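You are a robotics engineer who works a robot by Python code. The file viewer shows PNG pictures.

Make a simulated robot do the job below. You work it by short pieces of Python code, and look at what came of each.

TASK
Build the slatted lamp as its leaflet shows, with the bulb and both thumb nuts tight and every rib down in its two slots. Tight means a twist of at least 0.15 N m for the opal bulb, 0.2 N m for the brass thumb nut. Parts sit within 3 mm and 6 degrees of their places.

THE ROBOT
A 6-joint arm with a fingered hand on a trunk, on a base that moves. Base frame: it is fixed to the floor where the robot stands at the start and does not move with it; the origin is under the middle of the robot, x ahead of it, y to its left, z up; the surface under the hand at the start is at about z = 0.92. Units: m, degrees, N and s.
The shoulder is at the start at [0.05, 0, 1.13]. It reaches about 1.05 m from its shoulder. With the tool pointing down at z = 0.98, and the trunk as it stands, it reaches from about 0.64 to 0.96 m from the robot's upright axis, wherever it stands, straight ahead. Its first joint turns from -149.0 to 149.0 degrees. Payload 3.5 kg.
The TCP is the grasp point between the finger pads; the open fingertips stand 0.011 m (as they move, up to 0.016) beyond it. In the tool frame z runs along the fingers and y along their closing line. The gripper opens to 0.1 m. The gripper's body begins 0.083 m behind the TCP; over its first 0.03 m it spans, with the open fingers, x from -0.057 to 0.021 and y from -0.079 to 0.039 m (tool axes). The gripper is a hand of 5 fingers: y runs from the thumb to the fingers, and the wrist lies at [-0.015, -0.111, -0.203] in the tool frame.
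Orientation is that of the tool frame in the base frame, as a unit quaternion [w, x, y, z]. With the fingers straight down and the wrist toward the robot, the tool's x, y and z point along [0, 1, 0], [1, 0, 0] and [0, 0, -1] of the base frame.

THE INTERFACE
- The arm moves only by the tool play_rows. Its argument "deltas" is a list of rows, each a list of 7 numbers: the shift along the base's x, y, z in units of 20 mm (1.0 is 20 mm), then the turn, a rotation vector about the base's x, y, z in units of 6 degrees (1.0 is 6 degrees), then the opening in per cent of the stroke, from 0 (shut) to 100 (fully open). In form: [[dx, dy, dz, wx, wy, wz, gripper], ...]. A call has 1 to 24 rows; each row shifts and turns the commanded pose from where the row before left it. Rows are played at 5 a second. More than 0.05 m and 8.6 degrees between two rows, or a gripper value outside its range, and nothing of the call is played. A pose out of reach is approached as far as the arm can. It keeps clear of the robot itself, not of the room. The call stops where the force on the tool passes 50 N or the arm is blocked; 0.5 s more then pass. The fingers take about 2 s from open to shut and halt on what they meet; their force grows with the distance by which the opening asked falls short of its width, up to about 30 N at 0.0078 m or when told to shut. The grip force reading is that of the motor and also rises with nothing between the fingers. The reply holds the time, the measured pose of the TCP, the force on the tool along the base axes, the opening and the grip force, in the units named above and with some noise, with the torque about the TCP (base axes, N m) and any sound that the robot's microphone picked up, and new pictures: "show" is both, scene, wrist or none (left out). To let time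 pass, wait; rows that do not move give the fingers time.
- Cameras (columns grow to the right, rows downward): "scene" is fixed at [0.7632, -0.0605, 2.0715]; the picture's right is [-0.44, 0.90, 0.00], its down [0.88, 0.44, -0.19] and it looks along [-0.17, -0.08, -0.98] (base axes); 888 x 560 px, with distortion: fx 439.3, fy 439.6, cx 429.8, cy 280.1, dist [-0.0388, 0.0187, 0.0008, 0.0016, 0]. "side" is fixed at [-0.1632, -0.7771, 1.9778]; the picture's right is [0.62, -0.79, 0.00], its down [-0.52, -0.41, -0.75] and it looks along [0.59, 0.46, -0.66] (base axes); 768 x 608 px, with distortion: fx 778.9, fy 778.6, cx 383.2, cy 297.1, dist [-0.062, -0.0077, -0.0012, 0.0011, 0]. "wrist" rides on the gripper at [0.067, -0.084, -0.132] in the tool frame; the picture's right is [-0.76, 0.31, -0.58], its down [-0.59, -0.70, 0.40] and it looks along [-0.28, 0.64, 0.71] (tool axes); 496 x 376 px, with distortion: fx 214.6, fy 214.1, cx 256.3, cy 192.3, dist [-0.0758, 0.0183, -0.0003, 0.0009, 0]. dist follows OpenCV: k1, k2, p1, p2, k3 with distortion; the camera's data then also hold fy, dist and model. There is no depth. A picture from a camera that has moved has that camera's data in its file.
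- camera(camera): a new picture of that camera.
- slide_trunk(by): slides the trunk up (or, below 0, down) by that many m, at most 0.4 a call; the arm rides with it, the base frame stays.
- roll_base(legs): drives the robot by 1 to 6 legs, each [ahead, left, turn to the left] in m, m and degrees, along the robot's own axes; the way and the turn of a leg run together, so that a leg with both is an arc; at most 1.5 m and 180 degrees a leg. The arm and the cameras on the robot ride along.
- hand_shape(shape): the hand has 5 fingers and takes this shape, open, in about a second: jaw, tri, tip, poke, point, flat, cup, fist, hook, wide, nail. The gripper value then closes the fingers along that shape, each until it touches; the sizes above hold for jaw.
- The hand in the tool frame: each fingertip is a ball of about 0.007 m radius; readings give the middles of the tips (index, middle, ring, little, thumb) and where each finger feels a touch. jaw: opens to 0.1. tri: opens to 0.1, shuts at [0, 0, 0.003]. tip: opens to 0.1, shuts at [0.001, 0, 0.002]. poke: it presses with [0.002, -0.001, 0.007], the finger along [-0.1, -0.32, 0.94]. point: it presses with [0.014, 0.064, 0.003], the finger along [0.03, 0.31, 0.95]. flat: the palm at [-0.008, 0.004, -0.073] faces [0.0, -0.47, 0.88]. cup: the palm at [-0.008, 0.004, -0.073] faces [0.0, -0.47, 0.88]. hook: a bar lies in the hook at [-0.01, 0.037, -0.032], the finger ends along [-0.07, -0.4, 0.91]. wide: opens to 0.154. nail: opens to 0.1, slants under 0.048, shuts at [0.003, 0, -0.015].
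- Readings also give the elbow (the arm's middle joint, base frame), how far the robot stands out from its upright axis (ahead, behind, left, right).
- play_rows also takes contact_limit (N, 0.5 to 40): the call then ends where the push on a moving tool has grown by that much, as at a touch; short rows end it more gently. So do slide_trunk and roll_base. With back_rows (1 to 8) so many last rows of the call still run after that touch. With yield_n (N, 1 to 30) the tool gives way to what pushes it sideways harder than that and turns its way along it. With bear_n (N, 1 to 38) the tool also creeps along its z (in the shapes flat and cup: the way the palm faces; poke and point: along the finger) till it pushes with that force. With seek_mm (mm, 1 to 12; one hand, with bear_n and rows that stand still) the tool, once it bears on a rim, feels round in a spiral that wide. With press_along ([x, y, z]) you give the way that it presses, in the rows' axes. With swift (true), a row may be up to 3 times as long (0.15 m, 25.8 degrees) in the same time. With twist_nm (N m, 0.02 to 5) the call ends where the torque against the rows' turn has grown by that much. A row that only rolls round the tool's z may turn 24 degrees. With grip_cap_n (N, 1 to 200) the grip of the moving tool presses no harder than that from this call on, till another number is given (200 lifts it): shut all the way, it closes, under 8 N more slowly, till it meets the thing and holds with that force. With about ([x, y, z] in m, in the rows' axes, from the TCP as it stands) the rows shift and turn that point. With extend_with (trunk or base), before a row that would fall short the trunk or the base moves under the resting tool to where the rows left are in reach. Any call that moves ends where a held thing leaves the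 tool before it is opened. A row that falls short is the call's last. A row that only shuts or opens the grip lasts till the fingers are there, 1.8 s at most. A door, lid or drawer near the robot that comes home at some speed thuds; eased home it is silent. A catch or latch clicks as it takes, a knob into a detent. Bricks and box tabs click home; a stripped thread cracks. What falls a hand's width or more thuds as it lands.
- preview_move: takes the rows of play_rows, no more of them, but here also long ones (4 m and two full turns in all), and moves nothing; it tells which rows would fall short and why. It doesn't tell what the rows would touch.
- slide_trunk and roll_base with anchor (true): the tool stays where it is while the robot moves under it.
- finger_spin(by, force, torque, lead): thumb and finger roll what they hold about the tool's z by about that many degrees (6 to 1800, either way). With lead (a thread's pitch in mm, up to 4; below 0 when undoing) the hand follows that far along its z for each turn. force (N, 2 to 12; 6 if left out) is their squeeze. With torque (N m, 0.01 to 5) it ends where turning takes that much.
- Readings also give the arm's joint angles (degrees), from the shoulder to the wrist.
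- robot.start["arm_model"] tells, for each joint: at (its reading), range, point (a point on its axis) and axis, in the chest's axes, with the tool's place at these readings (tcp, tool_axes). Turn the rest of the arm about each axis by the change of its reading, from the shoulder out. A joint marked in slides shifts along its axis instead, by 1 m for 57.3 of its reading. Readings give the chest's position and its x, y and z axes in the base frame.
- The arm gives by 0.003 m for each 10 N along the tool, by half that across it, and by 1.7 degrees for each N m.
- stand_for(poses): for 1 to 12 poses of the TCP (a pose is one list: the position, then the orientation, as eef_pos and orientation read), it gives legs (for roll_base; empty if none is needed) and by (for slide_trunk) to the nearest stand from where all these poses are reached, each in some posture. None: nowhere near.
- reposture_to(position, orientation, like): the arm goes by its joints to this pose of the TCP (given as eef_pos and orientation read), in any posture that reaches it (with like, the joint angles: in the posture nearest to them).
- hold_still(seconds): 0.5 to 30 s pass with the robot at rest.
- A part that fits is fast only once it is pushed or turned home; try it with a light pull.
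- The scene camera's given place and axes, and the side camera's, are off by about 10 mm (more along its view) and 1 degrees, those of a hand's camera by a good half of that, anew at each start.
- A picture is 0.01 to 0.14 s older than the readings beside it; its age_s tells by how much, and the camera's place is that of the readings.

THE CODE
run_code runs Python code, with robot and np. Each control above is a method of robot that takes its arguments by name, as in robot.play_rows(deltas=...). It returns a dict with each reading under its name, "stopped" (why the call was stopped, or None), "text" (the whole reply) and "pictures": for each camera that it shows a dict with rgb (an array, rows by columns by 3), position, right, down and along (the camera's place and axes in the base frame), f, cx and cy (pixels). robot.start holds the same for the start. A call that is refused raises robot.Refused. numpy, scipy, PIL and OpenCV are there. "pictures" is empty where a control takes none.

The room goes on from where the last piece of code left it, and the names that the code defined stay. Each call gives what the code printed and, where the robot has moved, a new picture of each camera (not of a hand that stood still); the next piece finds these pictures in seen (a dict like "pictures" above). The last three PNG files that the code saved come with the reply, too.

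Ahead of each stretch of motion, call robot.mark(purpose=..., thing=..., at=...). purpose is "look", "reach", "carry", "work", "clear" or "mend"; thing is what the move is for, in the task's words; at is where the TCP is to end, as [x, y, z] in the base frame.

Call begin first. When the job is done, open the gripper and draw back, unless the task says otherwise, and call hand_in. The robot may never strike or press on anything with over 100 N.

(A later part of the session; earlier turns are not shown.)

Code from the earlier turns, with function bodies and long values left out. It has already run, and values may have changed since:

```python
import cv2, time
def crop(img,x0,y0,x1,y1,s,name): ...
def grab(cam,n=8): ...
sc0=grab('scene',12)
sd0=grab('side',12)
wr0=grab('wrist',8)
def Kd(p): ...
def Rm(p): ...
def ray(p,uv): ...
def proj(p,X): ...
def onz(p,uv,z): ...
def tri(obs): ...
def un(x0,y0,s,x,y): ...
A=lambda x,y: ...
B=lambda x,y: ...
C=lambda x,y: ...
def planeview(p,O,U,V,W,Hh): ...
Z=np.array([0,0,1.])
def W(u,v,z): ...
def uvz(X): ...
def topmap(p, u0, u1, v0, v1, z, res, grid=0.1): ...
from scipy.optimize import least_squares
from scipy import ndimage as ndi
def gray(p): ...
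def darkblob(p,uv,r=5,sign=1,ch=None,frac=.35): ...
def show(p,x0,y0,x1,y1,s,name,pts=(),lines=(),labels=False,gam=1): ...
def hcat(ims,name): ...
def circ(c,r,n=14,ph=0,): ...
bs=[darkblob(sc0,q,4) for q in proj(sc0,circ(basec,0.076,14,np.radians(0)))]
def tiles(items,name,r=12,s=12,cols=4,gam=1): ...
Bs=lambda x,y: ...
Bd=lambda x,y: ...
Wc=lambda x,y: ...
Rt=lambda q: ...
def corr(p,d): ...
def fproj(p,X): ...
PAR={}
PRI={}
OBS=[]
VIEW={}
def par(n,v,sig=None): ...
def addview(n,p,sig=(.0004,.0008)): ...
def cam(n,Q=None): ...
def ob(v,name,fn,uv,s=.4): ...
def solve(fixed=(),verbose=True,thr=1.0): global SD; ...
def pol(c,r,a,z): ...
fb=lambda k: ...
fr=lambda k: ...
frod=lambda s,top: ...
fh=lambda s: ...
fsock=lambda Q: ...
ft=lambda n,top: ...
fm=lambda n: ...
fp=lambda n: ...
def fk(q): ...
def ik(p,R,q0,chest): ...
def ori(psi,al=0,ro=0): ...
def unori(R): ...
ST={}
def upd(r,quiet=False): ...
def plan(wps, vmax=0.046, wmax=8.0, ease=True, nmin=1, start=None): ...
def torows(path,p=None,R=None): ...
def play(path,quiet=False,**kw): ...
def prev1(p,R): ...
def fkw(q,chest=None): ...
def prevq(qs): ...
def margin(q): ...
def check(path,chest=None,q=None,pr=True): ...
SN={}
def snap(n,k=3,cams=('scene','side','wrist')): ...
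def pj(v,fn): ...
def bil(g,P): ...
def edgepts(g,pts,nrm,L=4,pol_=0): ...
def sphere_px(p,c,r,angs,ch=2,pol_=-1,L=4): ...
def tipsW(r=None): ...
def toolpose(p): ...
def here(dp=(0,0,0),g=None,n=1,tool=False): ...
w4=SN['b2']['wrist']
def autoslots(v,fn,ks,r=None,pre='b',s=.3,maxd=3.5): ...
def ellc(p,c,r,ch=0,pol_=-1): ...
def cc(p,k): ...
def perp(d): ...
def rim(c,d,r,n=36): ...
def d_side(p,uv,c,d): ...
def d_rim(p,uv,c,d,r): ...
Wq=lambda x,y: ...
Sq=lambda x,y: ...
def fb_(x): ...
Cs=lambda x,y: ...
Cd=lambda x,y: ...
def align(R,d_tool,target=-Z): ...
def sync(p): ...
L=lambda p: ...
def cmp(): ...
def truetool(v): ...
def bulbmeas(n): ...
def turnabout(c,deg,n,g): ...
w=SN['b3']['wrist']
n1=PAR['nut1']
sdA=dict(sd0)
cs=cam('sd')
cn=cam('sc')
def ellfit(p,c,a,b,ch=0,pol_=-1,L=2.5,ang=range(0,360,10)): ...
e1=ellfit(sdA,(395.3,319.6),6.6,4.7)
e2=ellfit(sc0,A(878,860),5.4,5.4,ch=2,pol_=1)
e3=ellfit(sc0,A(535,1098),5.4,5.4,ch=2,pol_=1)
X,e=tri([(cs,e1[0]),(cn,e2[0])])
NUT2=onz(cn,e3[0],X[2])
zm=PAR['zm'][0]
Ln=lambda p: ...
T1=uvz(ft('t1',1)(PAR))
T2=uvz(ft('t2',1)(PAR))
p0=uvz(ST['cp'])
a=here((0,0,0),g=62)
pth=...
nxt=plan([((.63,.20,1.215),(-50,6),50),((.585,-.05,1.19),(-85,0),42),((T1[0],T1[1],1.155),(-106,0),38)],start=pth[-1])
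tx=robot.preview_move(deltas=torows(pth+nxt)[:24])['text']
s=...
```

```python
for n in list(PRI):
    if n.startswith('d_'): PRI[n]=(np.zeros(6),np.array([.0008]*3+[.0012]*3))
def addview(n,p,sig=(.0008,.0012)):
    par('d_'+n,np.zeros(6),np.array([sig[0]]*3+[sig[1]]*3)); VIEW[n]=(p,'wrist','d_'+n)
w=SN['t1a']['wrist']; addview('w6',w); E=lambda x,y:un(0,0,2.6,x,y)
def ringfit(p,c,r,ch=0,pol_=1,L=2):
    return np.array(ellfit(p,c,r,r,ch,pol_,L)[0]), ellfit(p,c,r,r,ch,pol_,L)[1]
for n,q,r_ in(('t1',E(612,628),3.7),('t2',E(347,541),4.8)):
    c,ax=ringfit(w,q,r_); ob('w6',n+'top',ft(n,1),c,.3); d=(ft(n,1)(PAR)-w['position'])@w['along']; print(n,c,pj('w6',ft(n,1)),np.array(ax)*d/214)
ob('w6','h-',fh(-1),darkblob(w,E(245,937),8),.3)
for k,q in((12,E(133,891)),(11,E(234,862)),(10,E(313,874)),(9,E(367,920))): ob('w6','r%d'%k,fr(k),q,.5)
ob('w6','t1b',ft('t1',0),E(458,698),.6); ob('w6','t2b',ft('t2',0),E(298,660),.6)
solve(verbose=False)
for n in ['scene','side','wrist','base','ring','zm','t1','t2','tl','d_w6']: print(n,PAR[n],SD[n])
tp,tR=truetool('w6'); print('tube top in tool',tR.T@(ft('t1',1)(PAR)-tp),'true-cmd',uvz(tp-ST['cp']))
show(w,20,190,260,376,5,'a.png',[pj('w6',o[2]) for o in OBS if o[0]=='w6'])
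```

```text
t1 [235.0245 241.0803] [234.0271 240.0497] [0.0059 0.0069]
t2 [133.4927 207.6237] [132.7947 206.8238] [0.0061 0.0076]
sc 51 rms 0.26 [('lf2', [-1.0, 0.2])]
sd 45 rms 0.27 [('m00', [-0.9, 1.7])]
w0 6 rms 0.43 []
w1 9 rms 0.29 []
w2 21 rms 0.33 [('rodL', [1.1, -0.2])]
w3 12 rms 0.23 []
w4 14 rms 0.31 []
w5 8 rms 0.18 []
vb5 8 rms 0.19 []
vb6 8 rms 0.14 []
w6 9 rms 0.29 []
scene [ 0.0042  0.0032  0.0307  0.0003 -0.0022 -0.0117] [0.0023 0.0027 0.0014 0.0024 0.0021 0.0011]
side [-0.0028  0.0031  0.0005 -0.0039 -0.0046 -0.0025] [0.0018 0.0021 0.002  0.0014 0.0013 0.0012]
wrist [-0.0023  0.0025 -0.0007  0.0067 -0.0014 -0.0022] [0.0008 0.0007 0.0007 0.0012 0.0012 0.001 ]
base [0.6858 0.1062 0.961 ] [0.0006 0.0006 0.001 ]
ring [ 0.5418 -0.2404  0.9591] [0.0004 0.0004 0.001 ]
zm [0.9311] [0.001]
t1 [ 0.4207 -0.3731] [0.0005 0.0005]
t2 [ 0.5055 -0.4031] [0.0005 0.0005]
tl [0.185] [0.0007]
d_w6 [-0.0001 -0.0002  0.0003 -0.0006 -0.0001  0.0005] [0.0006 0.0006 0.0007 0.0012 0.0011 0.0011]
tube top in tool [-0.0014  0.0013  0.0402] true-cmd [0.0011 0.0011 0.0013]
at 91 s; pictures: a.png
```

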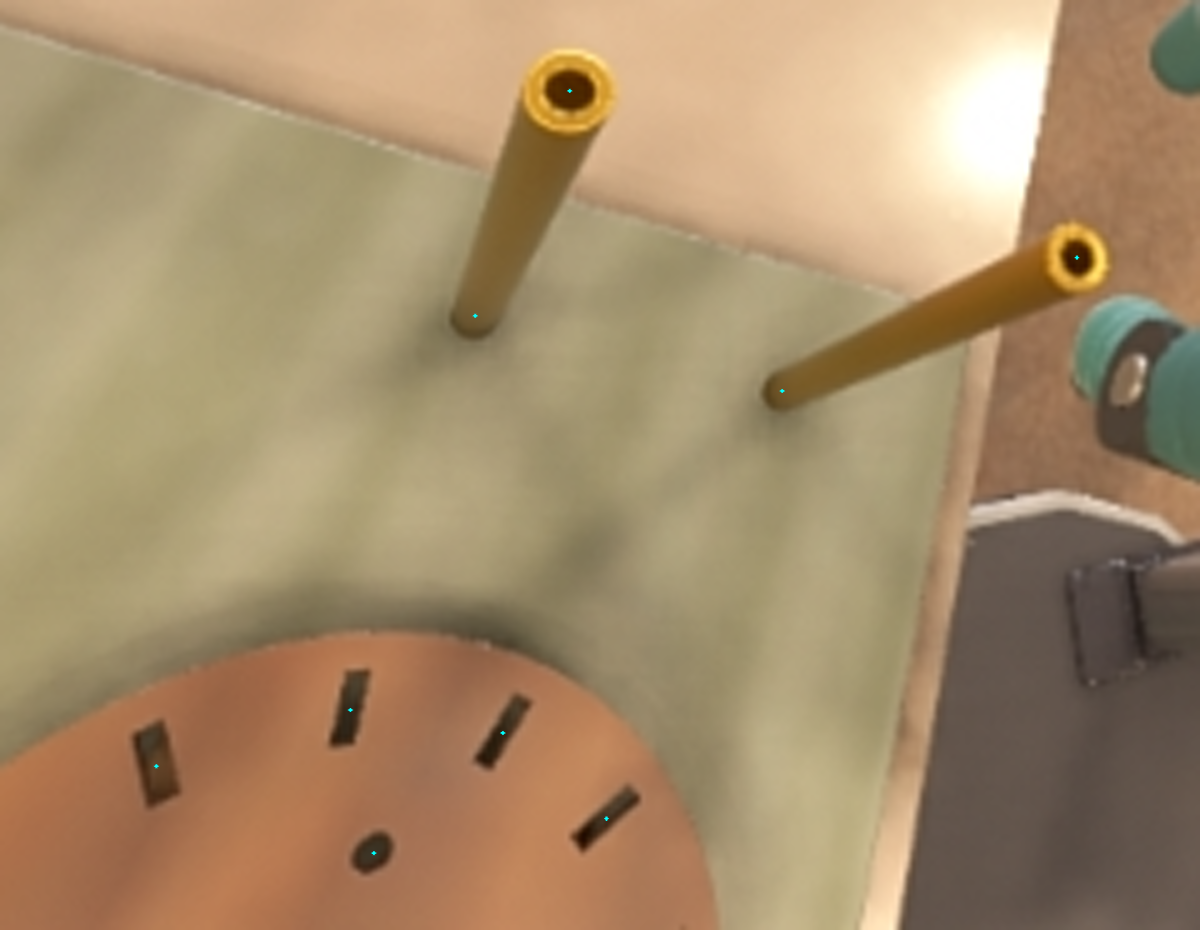

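```python
d=tR@(tR.T@(ft('t1',1)(PAR)-tp)-np.array([0,-.0005,-.020])); tgt=ST['cp']+d
robot.mark(purpose='reach',thing='brass tube',at=tgt.tolist())
pth=plan([(uvz(tgt),(-106,0),24)],vmax=.025)
play(pth+[(pth[-1][0],pth[-1][1],0)],grip_cap_n=12); print(ST['r']['fingertips'])
s=snap('t1b',3)
hcat([show(s['wrist'],170,170,310,310,5,None),show(s['side'],370,380,470,520,5,None)],'a.png')
```

```text
t 93.3 uvz [ 0.5205 -0.2159  1.0956] ori [-105.91   -0.03    0.11] F [ 0.5  0.2 -0.1] T [ 0.02 -0.02 -0.03] w 0.0091 gf 5.3 q [32.9, 100.1, 0.0, 1.9, -37.5, -99.2, 85.5]  
  > joints allow a turn about the tool's z of: [20.0, -10.0]
   err mm [2.3 1.5 0.8]
[[0.0093, 0.0123, 0.0034], [-0.0088, 0.0082, 0.0041], [-0.0238, -0.0167, -0.0406], [-0.0329, -0.0163, -0.0491], [0.0004, -0.0131, 0.0027]]
at 93 s; pictures: scene, wrist, side, a.png
```

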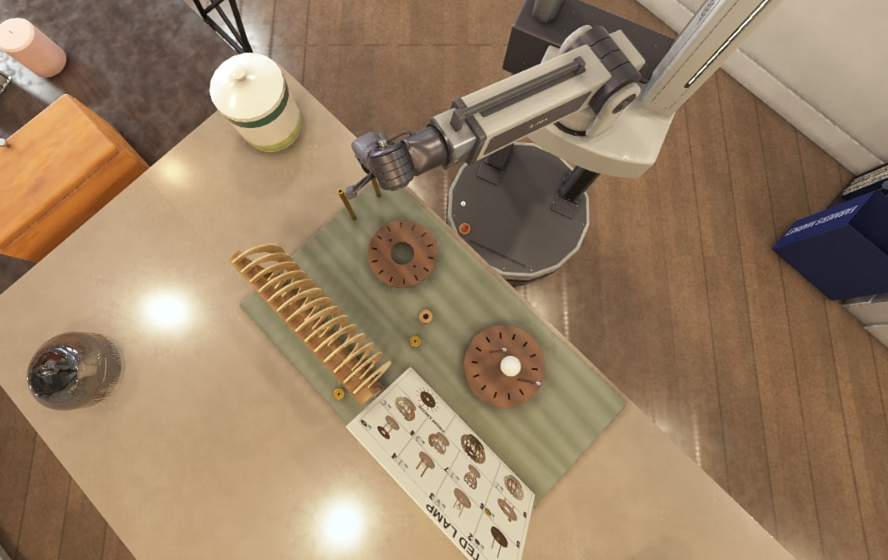

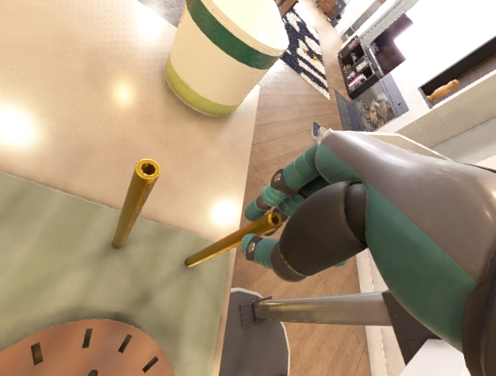

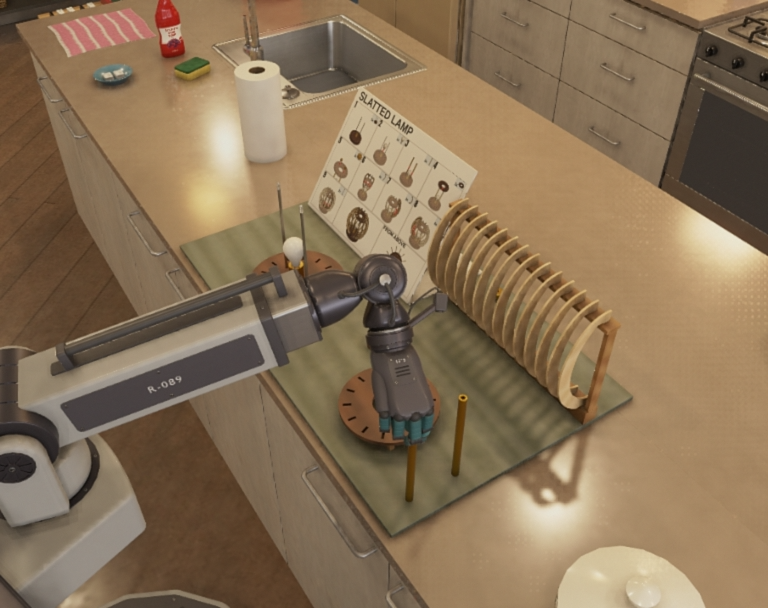

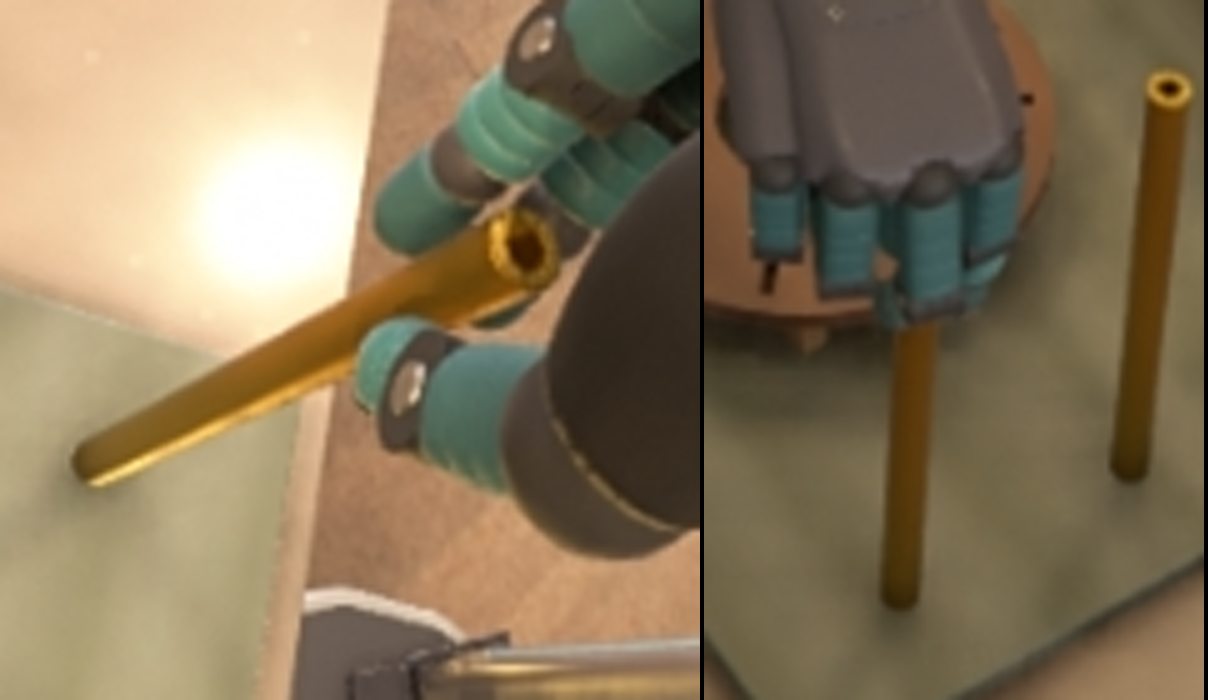

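```python
play(here(g=0,n=2),grip_cap_n=12); print(ST['r']['fingertips'])
s=snap('t1b',3)
hcat([show(s['wrist'],170,170,310,310,5,None),show(s['side'],370,380,470,520,5,None)],'a.png')
```

```text
t 94.2 uvz [ 0.5205 -0.2159  1.0953] ori [-105.91   -0.03    0.11] F [ 0.2  0.7 -0.2] T [-0.02 -0.01  0.  ] w 0.0059 gf 8.6 q [32.9, 100.1, 0.0, 1.8, -37.5, -99.2, 85.6]  
  > mean force: [0.0, 0.17, -0.4]
  > touch: [[0.0051, 0.0093, 0.0032], [-0.0023, 0.0049, -0.0017], -, -, [0.0003, -0.0004, 0.002]]
  > joints allow a turn about the tool's z of: [20.0, -10.0]
   err mm [2.4 1.5 0.5]
[[0.0094, 0.014, 0.0023], [-0.0081, 0.0021, 0.0021], [-0.0231, -0.0192, -0.0507], [-0.0307, -0.0179, -0.0589], [0.0003, -0.0067, 0.0015]]
at 94 s; pictures: scene, wrist, side, a.png
```

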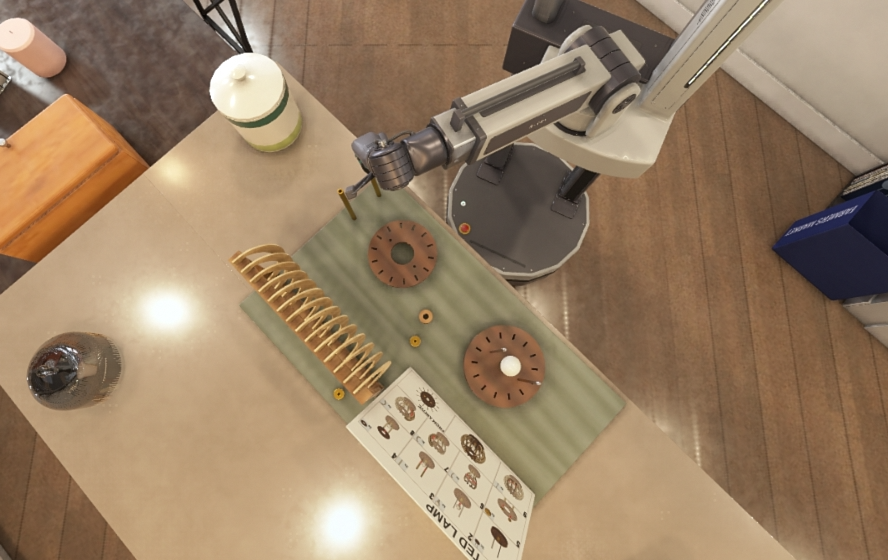

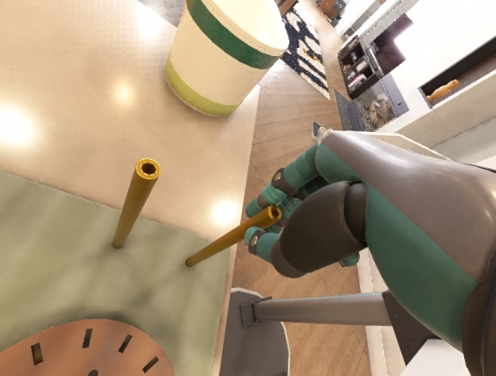

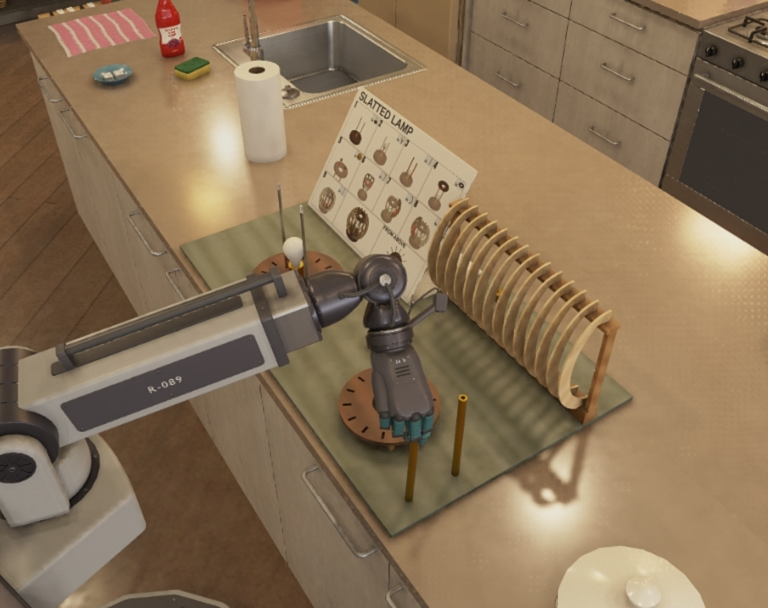

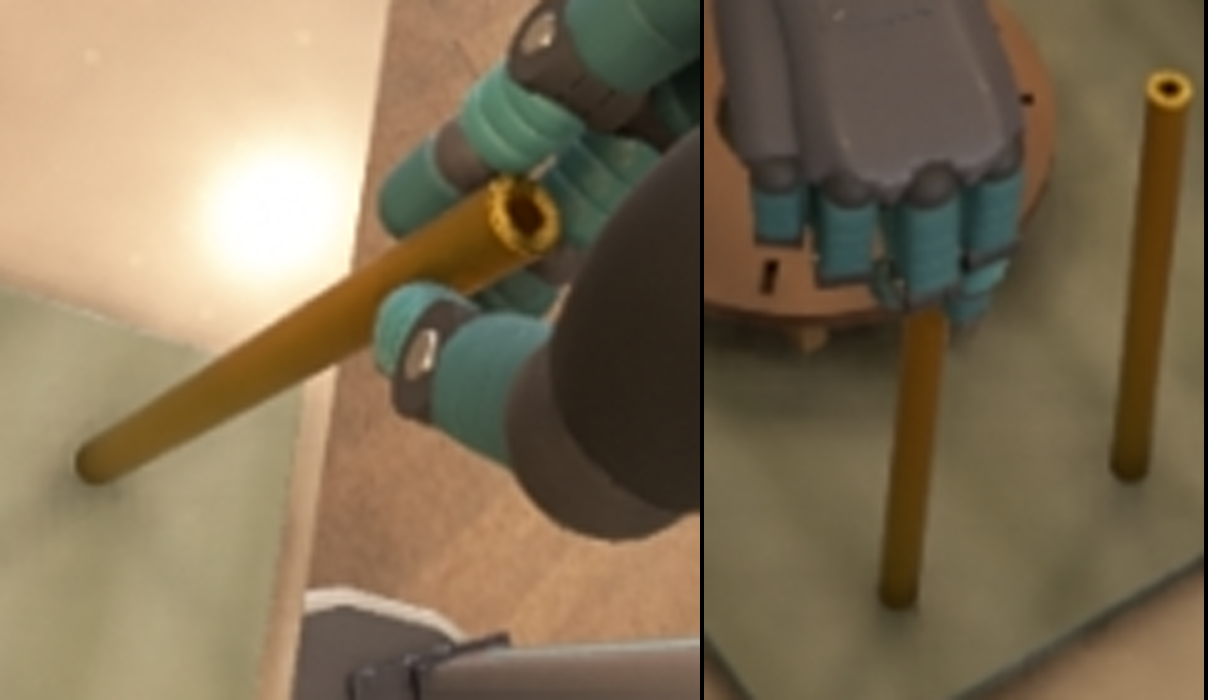

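```python
robot.mark(purpose='carry',thing='brass tube',at=(ST['cp']+Z*.04).tolist())
play(here((0,0,.006),g=0)+plan([(uvz(ST['cp'])+[0,0,.045],(-106,0),0)],vmax=.018,start=(ST['cp']+Z*.006,ST['cR'],0))); print(ST['r']['fingertips'])
s=snap('t1c',3)
hcat([show(s['wrist'],170,170,310,310,5,None),show(s['side'],370,360,470,520,4.5,None)],'a.png')
```

```text
t 95.7 uvz [ 0.5201 -0.2175  1.1411] ori [-105.91   -0.14    0.07] F [-0.1  0.8 -0.9] T [0.02 0.01 0.  ] w 0.0 gf 11.5 q [33.0, 105.1, 0.0, 2.4, -38.1, -103.1, 82.4]  
  > touch: [[0.0063, 0.0091, 0.0025], [-0.0041, 0.0031, -0.0009], -, -, [0.0001, -0.0011, 0.0021]]
  > joints allow a turn about the tool's z of: [20.0, -20.0]
   err mm [ 1.9 -0.1  1.3]
[[0.0097, 0.012, 0.004], [-0.0103, -0.0009, 0.0023], [-0.0233, -0.0198, -0.0553], [-0.0314, -0.0168, -0.0627], [0.0, -0.007, 0.0022]]
at 96 s; pictures: scene, wrist, side, a.png
```

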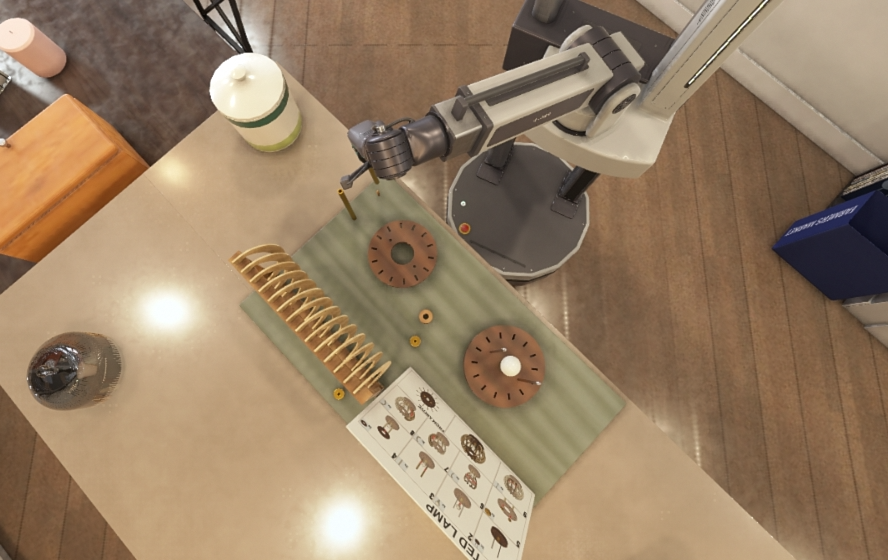

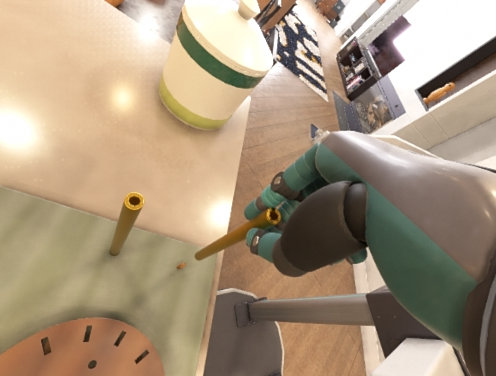

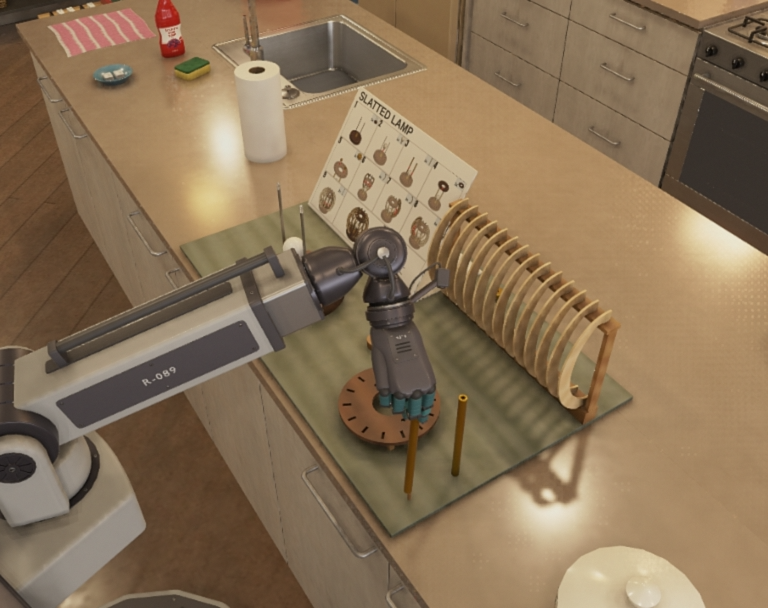

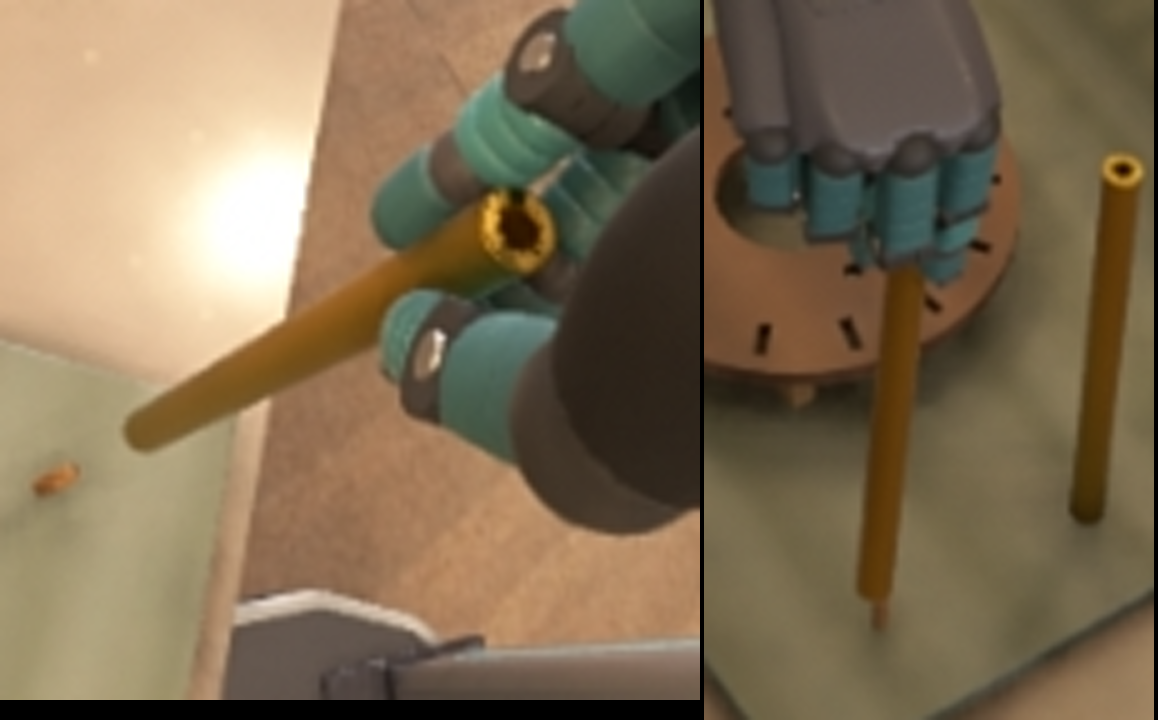

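```python
def cedge(p,pts,nrm,L=3):
    # strongest colour edge along the normals
    t=np.arange(-L,L+.01,.1); Pp=np.array(pts)[:,None,:]+t[None,:,None]*np.array(nrm)[:,None,:]; d=0
    for ch,wt in ((0,.7),(1,.7),(2,1.)):
        d=d+wt*(ndi.gaussian_filter1d(bil(p['rgb'][...,ch].astype(float),Pp),4,axis=1,order=1,mode='nearest')*10)**2
    d=np.sqrt(d); k=(d*np.exp(-(t/L)**2*.5)).argmax(1); return np.array(pts)+t[k][:,None]*np.array(nrm), d[np.arange(len(k)),k]
def bedge(p,pts,nrm,L=3,pol_=1):
    # blue-channel edge: brass has almost no blue
    return edgepts(p['rgb'][...,2].astype(float),pts,nrm,L,pol_)
def fittube(views,top,d,toppts=(),Ls=(3,2,1.5),length=.185,r0=.0065):
    # views: (camera, s0, s1)
    x=np.r_[top,d[0]/-d[2],d[1]/-d[2],r0]
    def un_(x): dd=np.array([x[3],x[4],-1.]); return x[:3],dd/np.linalg.norm(dd),x[5]
    for L in Ls:
        c,dd,r=un_(x); Es=[]
        for p,s0,s1 in views:
            ss=np.linspace(s0,s1,22); Cc=c+np.outer(ss,dd); n=np.cross(dd,c-p['position']); n/=np.linalg.norm(n)
            for sg in(1,-1):
                q=fproj(p,Cc+sg*r*n); nn=q-fproj(p,Cc); tt=q[-1]-q[0]; tt/=np.linalg.norm(tt); nn-=np.outer(nn@tt,tt); nn/=np.linalg.norm(nn,axis=1)[:,None]
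                e,st=bedge(p,q,nn,L); Es.append((p,'side',np.array([ray(p,a) for a in e[st>4]]),e[st>4],sg))
            vv=c+length*dd-p['position']; a=vv-dd*(vv@dd); a/=np.linalg.norm(a); an=np.radians(np.linspace(-50,50,7))
            Rr=c+length*dd-r*(np.outer(np.cos(an),a)+np.outer(np.sin(an),n)); q=fproj(p,Rr); nn=q-fproj(p,c+length*dd); nn/=np.linalg.norm(nn,axis=1)[:,None]
            e,st=bedge(p,q,nn,L); Es.append((p,'end',None,e[st>4],0))
        def f(x):
            c,dd,r=un_(x); out=[(r-r0)/.0002]
            for p,kind,D,e,sg in Es:
                if not len(e): continue
                if kind=='side':
                    n=np.cross(dd,D); n/=np.linalg.norm(n,axis=1)[:,None]; dist=np.linalg.norm(c+dd*.12-p['position'])
                    out+=list((np.abs(n@(c-p['position']))-r)/dist*p['f']/.4)
                else: out+=[d_rim(p,a,c+length*dd,dd,r)/.7 for a in e]
            for p,q in toppts: out+=list((fproj(p,c)[0]-q)/.3)
            return np.array(out)
        s=least_squares(f,x,x_scale=1e-3,loss='soft_l1'); x=s.x
    print('tube fit rms',np.sqrt(np.mean(s.fun**2)).round(2),'r',x[5].round(5),[len(e[3]) for e in Es]); return un_(x)[:2],Es
def refine(v,w,items):
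    # refine one wrist view on known points: items=(fn or X, uv)
    if v not in VIEW: addview(v,w)
    X=np.array([a(PAR) if callable(a) else a for a,_ in items]); q=np.array([b for _,b in items])
    s=least_squares(lambda d:np.r_[((fproj(corr(w,PAR['wrist']+d),X)-q)/.3).ravel(),d/PRI['d_'+v][1]],np.zeros(6),x_scale=1e-3,loss='soft_l1',f_scale=2); PAR['d_'+v]=s.x
    print(v,'delta',(s.x*1e3).round(1),'rms px',(.3*np.sqrt(np.mean(s.fun[:-6]**2))).round(2)); return cam(v)
w=SN['t1c']['wrist']; sdv=cc(SN['t1c']['side'],'side'); c0=cc(w,'wrist')
cw=refine('t1c',w,[(ft('t2',1),ringfit(w,fproj(c0,ft('t2',1)(PAR))[0],5)[0]),(fh(-1),darkblob(w,fproj(c0,fh(-1)(PAR))[0],8))])
tq=ringfit(w,un(170,170,5,517,233),4)[0]; tp,tR=truetool('t1c')
bot,_=tri([(cw,un(170,170,5,143,432)),(sdv,un(370,360,4.5,875-704,590))]); top=tp+tR@[.0015,.004,-.02]; d0=(bot-top)/np.linalg.norm(bot-top)
(c,dd),Es=fittube([(cw,.07,.18),(sdv,.085,.18)],top,d0,[(cw,tq)])
TC=tR.T@(c-tp); TD=tR.T@dd; print('top in tool',TC,'dir',TD,'tilt',np.degrees(np.arccos(TD[2])))
hcat([show(w,170,170,310,310,5,None,np.vstack([e[3] for e in Es if e[0] is cw]+[tq]),[fproj(cw,rim(c+.185*dd,dd,.0065))]),show(sdv,370,400,440,520,6,None,np.vstack([e[3] for e in Es if e[0] is sdv]),[fproj(sdv,rim(c+.185*dd,dd,.0065))])],'a.png')
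```

```text
t1c delta [-0.3  0.5 -0.1  0.  -0.   0.3] rms px 0.06
tube fit rms 0.66 r 0.00612 [22, 22, 7, 22, 22, 7]
top in tool [ 0.0043  0.0025 -0.0219] dir [-0.0721  0.0641  0.9953] tilt 5.533016863691508
at 96 s; pictures: a.png
```

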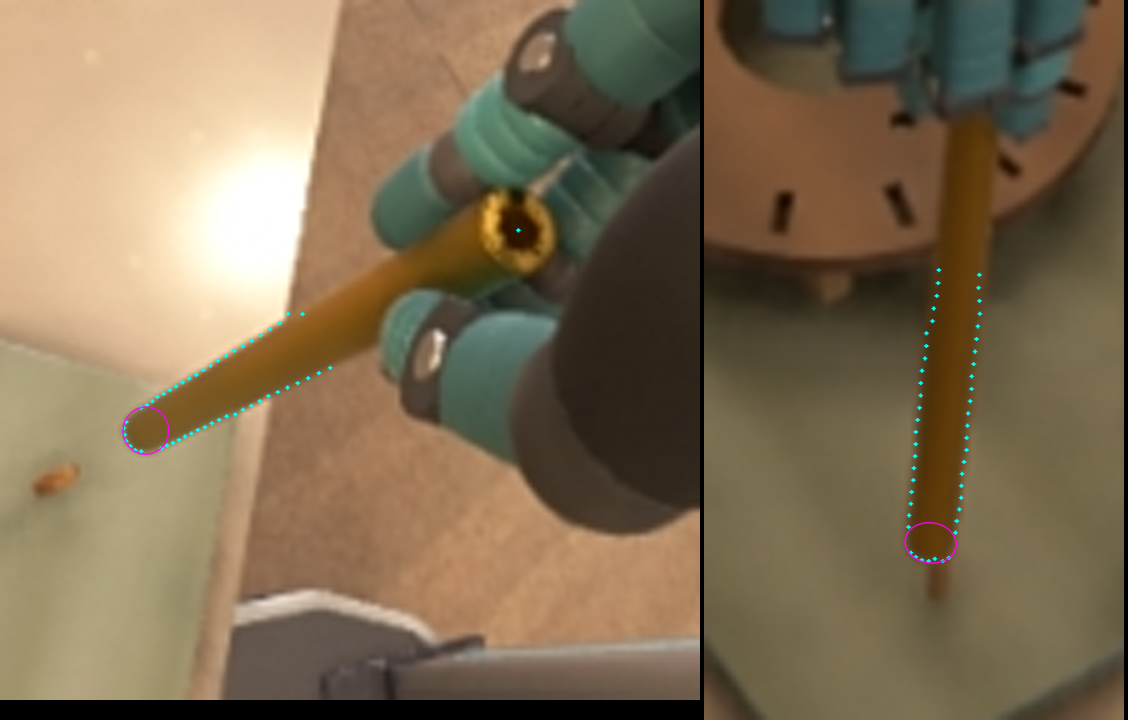

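```python
RL=frod(1,1)(PAR); RR=frod(-1,1)(PAR)
Rt1=align(ori(-15,0),TD); pt=RL+Z*(.012+.185)-Rt1@TC; o1=unori(Rt1); print(uvz(pt),o1)
pth=plan([((.545,-.16,1.20),(-97,-1,1),0),((.62,.05,1.30),(-62,-2,2),0),((.645,.25,1.355),(-28,-3,3),0),(uvz(pt),o1,0)],vmax=.04,wmax=7)
m,_=check(pth,pr=False); tx=robot.preview_move(deltas=torows(pth))['text']; print(m,len(pth),tx)
if tx.startswith('every'):
    robot.mark(purpose='carry',thing='brass tube',at=pt.tolist())
    play(pth); print(ST['r']['fingertips']); s=snap('t1d',4)
    hcat([show(s['wrist'],100,170,310,376,3.6,None),show(s['side'],230,70,330,230,4.6,None)],'a.png')
```

```text
[0.6098 0.3681 1.3436] [-15.1329  -3.6831   4.1319]
8.127098201773151 18 every row is in reach
fingertips at the last pose, as now bent (base frame): [[0.714, 0.151, 1.341], [0.692, 0.142, 1.341], [0.669, 0.136, 1.398], [0.667, 0.126, 1.404], [0.692, 0.152, 1.342]]
t 100.4 uvz [0.6125 0.3673 1.3426] ori [-15.38  -3.55   4.08] F [-0.9  0.  -0.6] T [0.06 0.01 0.01] w 0.0017 gf 11.9 q [-17.8, 120.6, 0.0, 11.0, -23.5, -95.3, 45.9]  
  > touch: [[0.0059, 0.0107, 0.0031], [-0.0034, 0.0039, 0.0018], -, -, [0.0014, -0.0009, 0.0025]]
  > joints allow a turn about the tool's z of: [40.0, -100.0]
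   err mm [ 2.7 -0.7 -1. ]
[[0.0096, 0.0125, 0.0035], [-0.0086, 0.0004, 0.0033], [-0.0233, -0.0198, -0.0553], [-0.0314, -0.0168, -0.0627], [0.0009, -0.0045, 0.0017]]
at 100 s; pictures: scene, wrist, side, a.png
```

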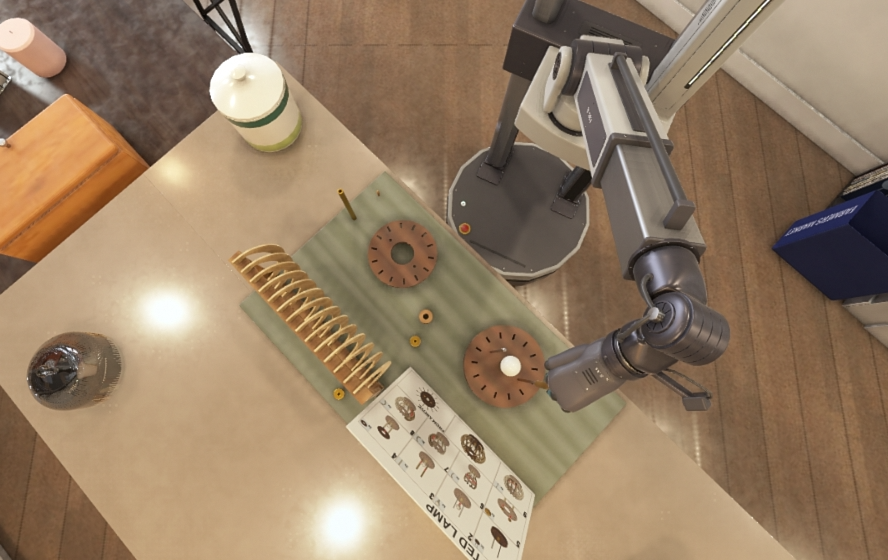

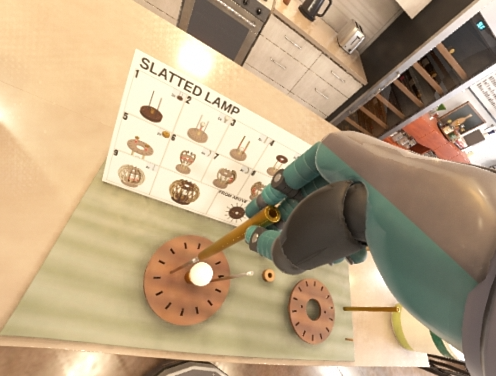

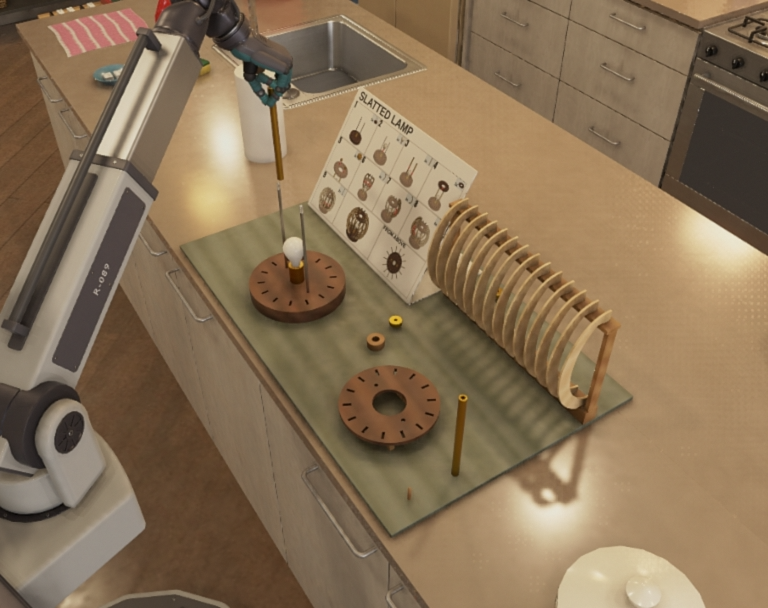

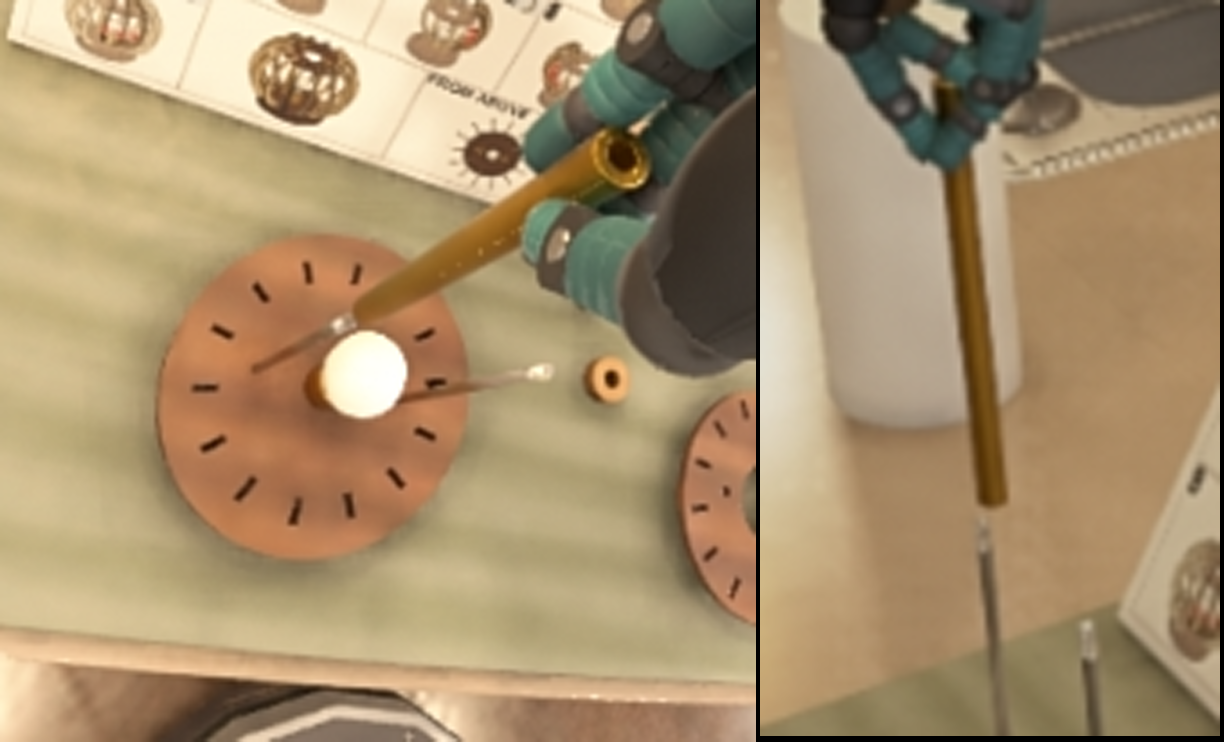

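```python
s=SN['t1d']; w=s['wrist']; addview('w7',w); sdv=cc(s['side'],'side'); scv=cc(s['scene'],'scene')
print('base moved?',np.round([darkblob(s['scene'],bs[k],4)-bs[k] for k in (0,2,7,9,11)],2).tolist())
autoslots('w7',fb,(0,1,2,3,4,5,6,7,8,9,11),r=6); autoslots('w7',fr,range(14),r=5,pre='r',s=.4)
solve(verbose=False)
for n in ['scene','side','wrist','base','rod','d_w7']: print(n,PAR[n],SD[n])
def tubemeas(n,v,rod,TC,TD):
    s=SN[n]; w=s['wrist']; cw=cam(v); sdv=cc(s['side'],'side'); tp,tR=truetool(v)
    tq=ringfit(w,fproj(cw,tp+tR@TC)[0],4,L=2.5)[0]; tq=ringfit(w,tq,4)[0]
    (c,dd),Es=fittube([(cw,.07,.178),(sdv,.05,.18)],tp+tR@TC,tR@TD,[(cw,tq)],r0=.0062)
    TC=tR.T@(c-tp); TD=tR.T@dd; e=c+.185*dd; print('top in tool',TC,'dir',TD,'tilt uv',np.degrees(uvz(dd)[:2]),'end-rod',uvz(e-rod)*1e3)
    ax=np.array([rod-Z*.06,rod]); q=fproj(cw,e)[0]; q2=fproj(sdv,e)[0]
    hcat([show(w,q[0]-35,q[1]-35,q[0]+35,q[1]+35,10,None,np.vstack([a[3] for a in Es if a[0] is cw]),[fproj(cw,rim(e,dd,.0062)),fproj(cw,ax)]),show(sdv,q2[0]-20,q2[1]-35,q2[0]+20,q2[1]+35,10,None,np.vstack([a[3] for a in Es if a[0] is sdv]),[fproj(sdv,rim(e,dd,.0062)),fproj(sdv,ax)])],'a.png')
    return TC,TD,e,tp,tR
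TC,TD,e,tp,tR=tubemeas('t1d','w7',frod(1,1)(PAR),TC,TD)
def rodline(p,rod,z0,z1,L=4):
    # lateral offset (mm) of the rod's image from the model
    Cc=np.array([rod-Z*a for a in np.linspace(z0,z1,15)]); n=np.cross(Z,rod-p['position']); n/=np.linalg.norm(n); t=np.arange(-.007,.00701,.0002)
    pr=np.mean([bil(p['rgb'][...,0].astype(float)-p['rgb'][...,2],fproj(p,c+np.outer(t,n))) for c in Cc],0); bg=np.linspace(pr[:5].mean(),pr[-5:].mean(),len(t)); a=np.abs(pr-bg); a=np.clip(a-.3*a.max(),0,None)
    return (a@t/a.sum())*1e3, uvz(n)[:2].round(2)
print(rodline(cam('w7'),frod(1,1)(PAR),.02,.07),rodline(sdv,frod(1,1)(PAR),.02,.06))
```

```text
base moved? [[0.02, -0.05], [-0.02, 0.15], [-0.13, 0.13], [-0.04, 0.09], [-0.26, -0.12]]
w7 [(0, [0.7, 0.6]), (1, [0.7, 0.8]), (2, [0.8, 0.9]), (3, [0.6, 0.5]), (4, [0.8, 0.9]), (5, [0.6, 0.8]), (6, [0.6, 0.8]), (7, [0.7, 1.1]), (8, [0.6, 0.3]), (9, [0.7, 0.8]), (11, [0.6, 0.6])]
w7 [(0, [0.5, 0.7]), (1, [0.5, 0.4]), (2, [0.6, 0.5]), (3, [0.6, 0.7]), (4, [0.8, 0.5]), (5, [0.5, 0.9]), (6, [0.7, 0.6]), (7, [0.7, 0.6]), (8, [0.7, 0.9]), (9, [0.8, 1.0]), (10, [0.9, 0.7]), (11, [1.5, 0.7]), (12, [1.0, 0.4]), (13, [0.4, 0.6])]
sc 51 rms 0.26 [('lf2', [-1.0, 0.2])]
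sd 45 rms 0.27 [('m00', [-0.9, 1.7])]
w0 6 rms 0.45 []
w1 9 rms 0.31 []
w2 21 rms 0.32 [('rodL', [1.1, -0.2])]
w3 12 rms 0.23 []
w4 14 rms 0.31 []
w5 8 rms 0.18 []
vb5 8 rms 0.19 []
vb6 8 rms 0.14 []
w6 9 rms 0.28 []
w7 25 rms 0.19 []
scene [ 0.0043  0.003   0.0309  0.0003 -0.002  -0.0113] [0.0023 0.0027 0.0013 0.0024 0.0021 0.0011]
side [-0.0026  0.0029  0.0007 -0.0039 -0.0044 -0.0022] [0.0018 0.0021 0.0019 0.0014 0.0013 0.0012]
wrist [-0.002   0.0025 -0.0007  0.006  -0.0006 -0.0023] [0.0007 0.0007 0.0007 0.0011 0.0011 0.0009]
base [0.6855 0.1061 0.9612] [0.0005 0.0006 0.0009]
rod [0.046  1.1688] [0.0002 0.001 ]
d_w7 [-0.0006 -0.0006  0.0002 -0.0009  0.001  -0.0004] [0.0007 0.0007 0.0006 0.001  0.001  0.0009]
tube fit rms 0.5 r 0.00597 [22, 22, 7, 22, 22, 7]
top in tool [ 0.0049  0.0045 -0.021 ] dir [-0.0955  0.0667  0.9932] tilt uv [-0.1421 -1.3554] end-rod [ 4.3187 -3.9433  9.5775]
(np.float64(0.26218237542594736), array([0.77, 0.64])) (np.float64(-0.34526006030416156), array([-0.91,  0.41]))
at 100 s; pictures: a.png
```

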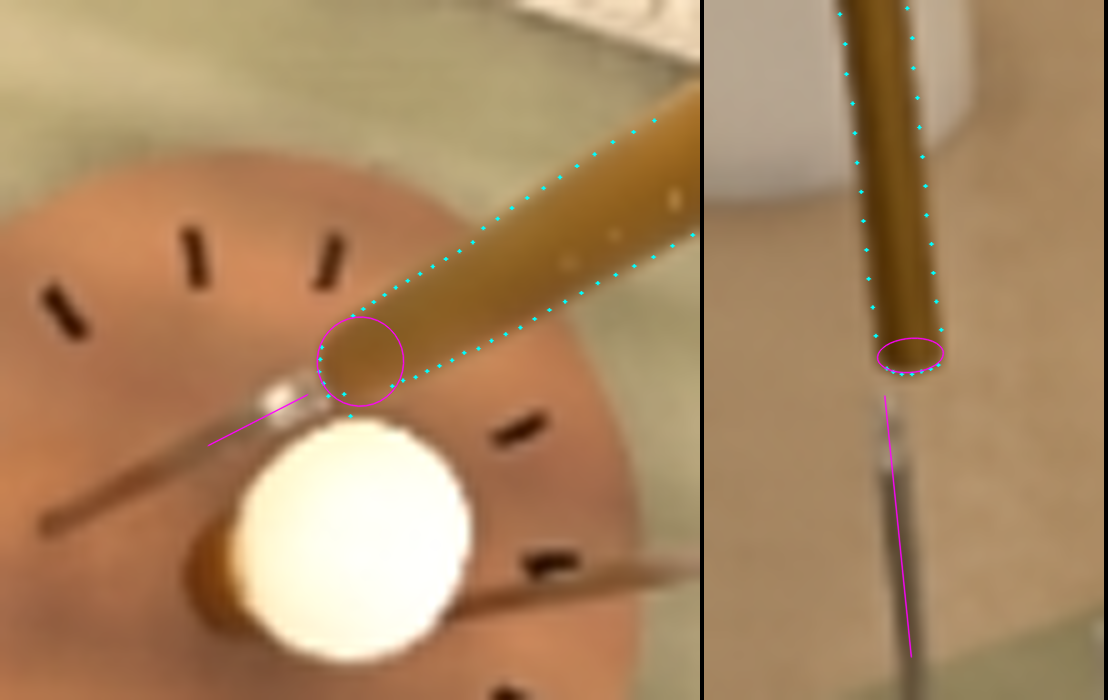

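```python
def goto_rel(tp,tR,pn,Rn,g=None,**kw):
    # command the same change as from the true pose (tp,tR) to (pn,Rn)
    Rc=Rn@tR.T@ST['cR']; pc=ST['cp']+(pn-tp); return plan([(uvz(pc),unori(Rc),ST['g'] if g is None else g)],**kw)
RLt=frod(1,1)(PAR)+W(.0003,0,0)
Rn=align(tR,TD); pn=RLt+Z*(.003+.185)-Rn@TC
play(goto_rel(tp,tR,pn,Rn,nmin=2))
def viewbase(n,ring=True,r=None,ks=range(14)):
    s=snap(n,3); w=s['wrist']; addview(n,w); c0=cam(n); it=[]
    for fn in ([fb(k) for k in ks]+([fr(k) for k in range(14)] if ring else [])):
        X=fn(PAR); q=fproj(c0,X)[0]; d=(X-c0['position'])@c0['along']; rr=r or int(np.clip(.011*214/d+1,4,16))
        if d<0 or not(rr+3<q[0]<490-rr and rr+3<q[1]<370-rr): continue
        try: b=darkblob(w,q,rr,frac=.4)
        except Exception: continue
        if np.linalg.norm(b-q)<3.5: it.append((fn,b))
    dv=np.array([b-fproj(c0,f(PAR))[0] for f,b in it]); md=np.median(dv,0); it=[a for a,e_ in zip(it,dv) if np.linalg.norm(e_-md)<1.0]; print(len(it),'slots')
    return refine(n,w,it)
viewbase('t1e')
TC,TD,e,tp,tR=tubemeas('t1e','t1e',RLt,TC,TD)
```

```text
t 101.1 uvz [0.6053 0.3681 1.3377] ori [-15.38  -3.99   5.22] F [-0.3 -0.4  0. ] T [0.01 0.   0.02] w 0.0017 gf 12.4 q [-17.8, 120.5, 0.0, 10.5, -22.6, -94.8, 46.7]  
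  > touch: [[0.0061, 0.0103, 0.0029], [-0.0035, 0.004, 0.0021], -, -, [0.0008, 0.0003, 0.0015]]
  > joints allow a turn about the tool's z of: [40.0, -100.0]
   err mm [-0.   0.   0.6]
27 slots
t1e delta [ 1.5 -0.7 -0.2 -0.6 -1.6  0.9] rms px 0.23
tube fit rms 0.64 r 0.00605 [22, 22, 7, 22, 22, 7]
top in tool [ 0.0051  0.0047 -0.021 ] dir [-0.1008  0.0692  0.9925] tilt uv [-0.008  -0.5061] end-rod [-0.487  -2.9681  4.8867]
at 101 s; pictures: scene, wrist, side, a.png
```

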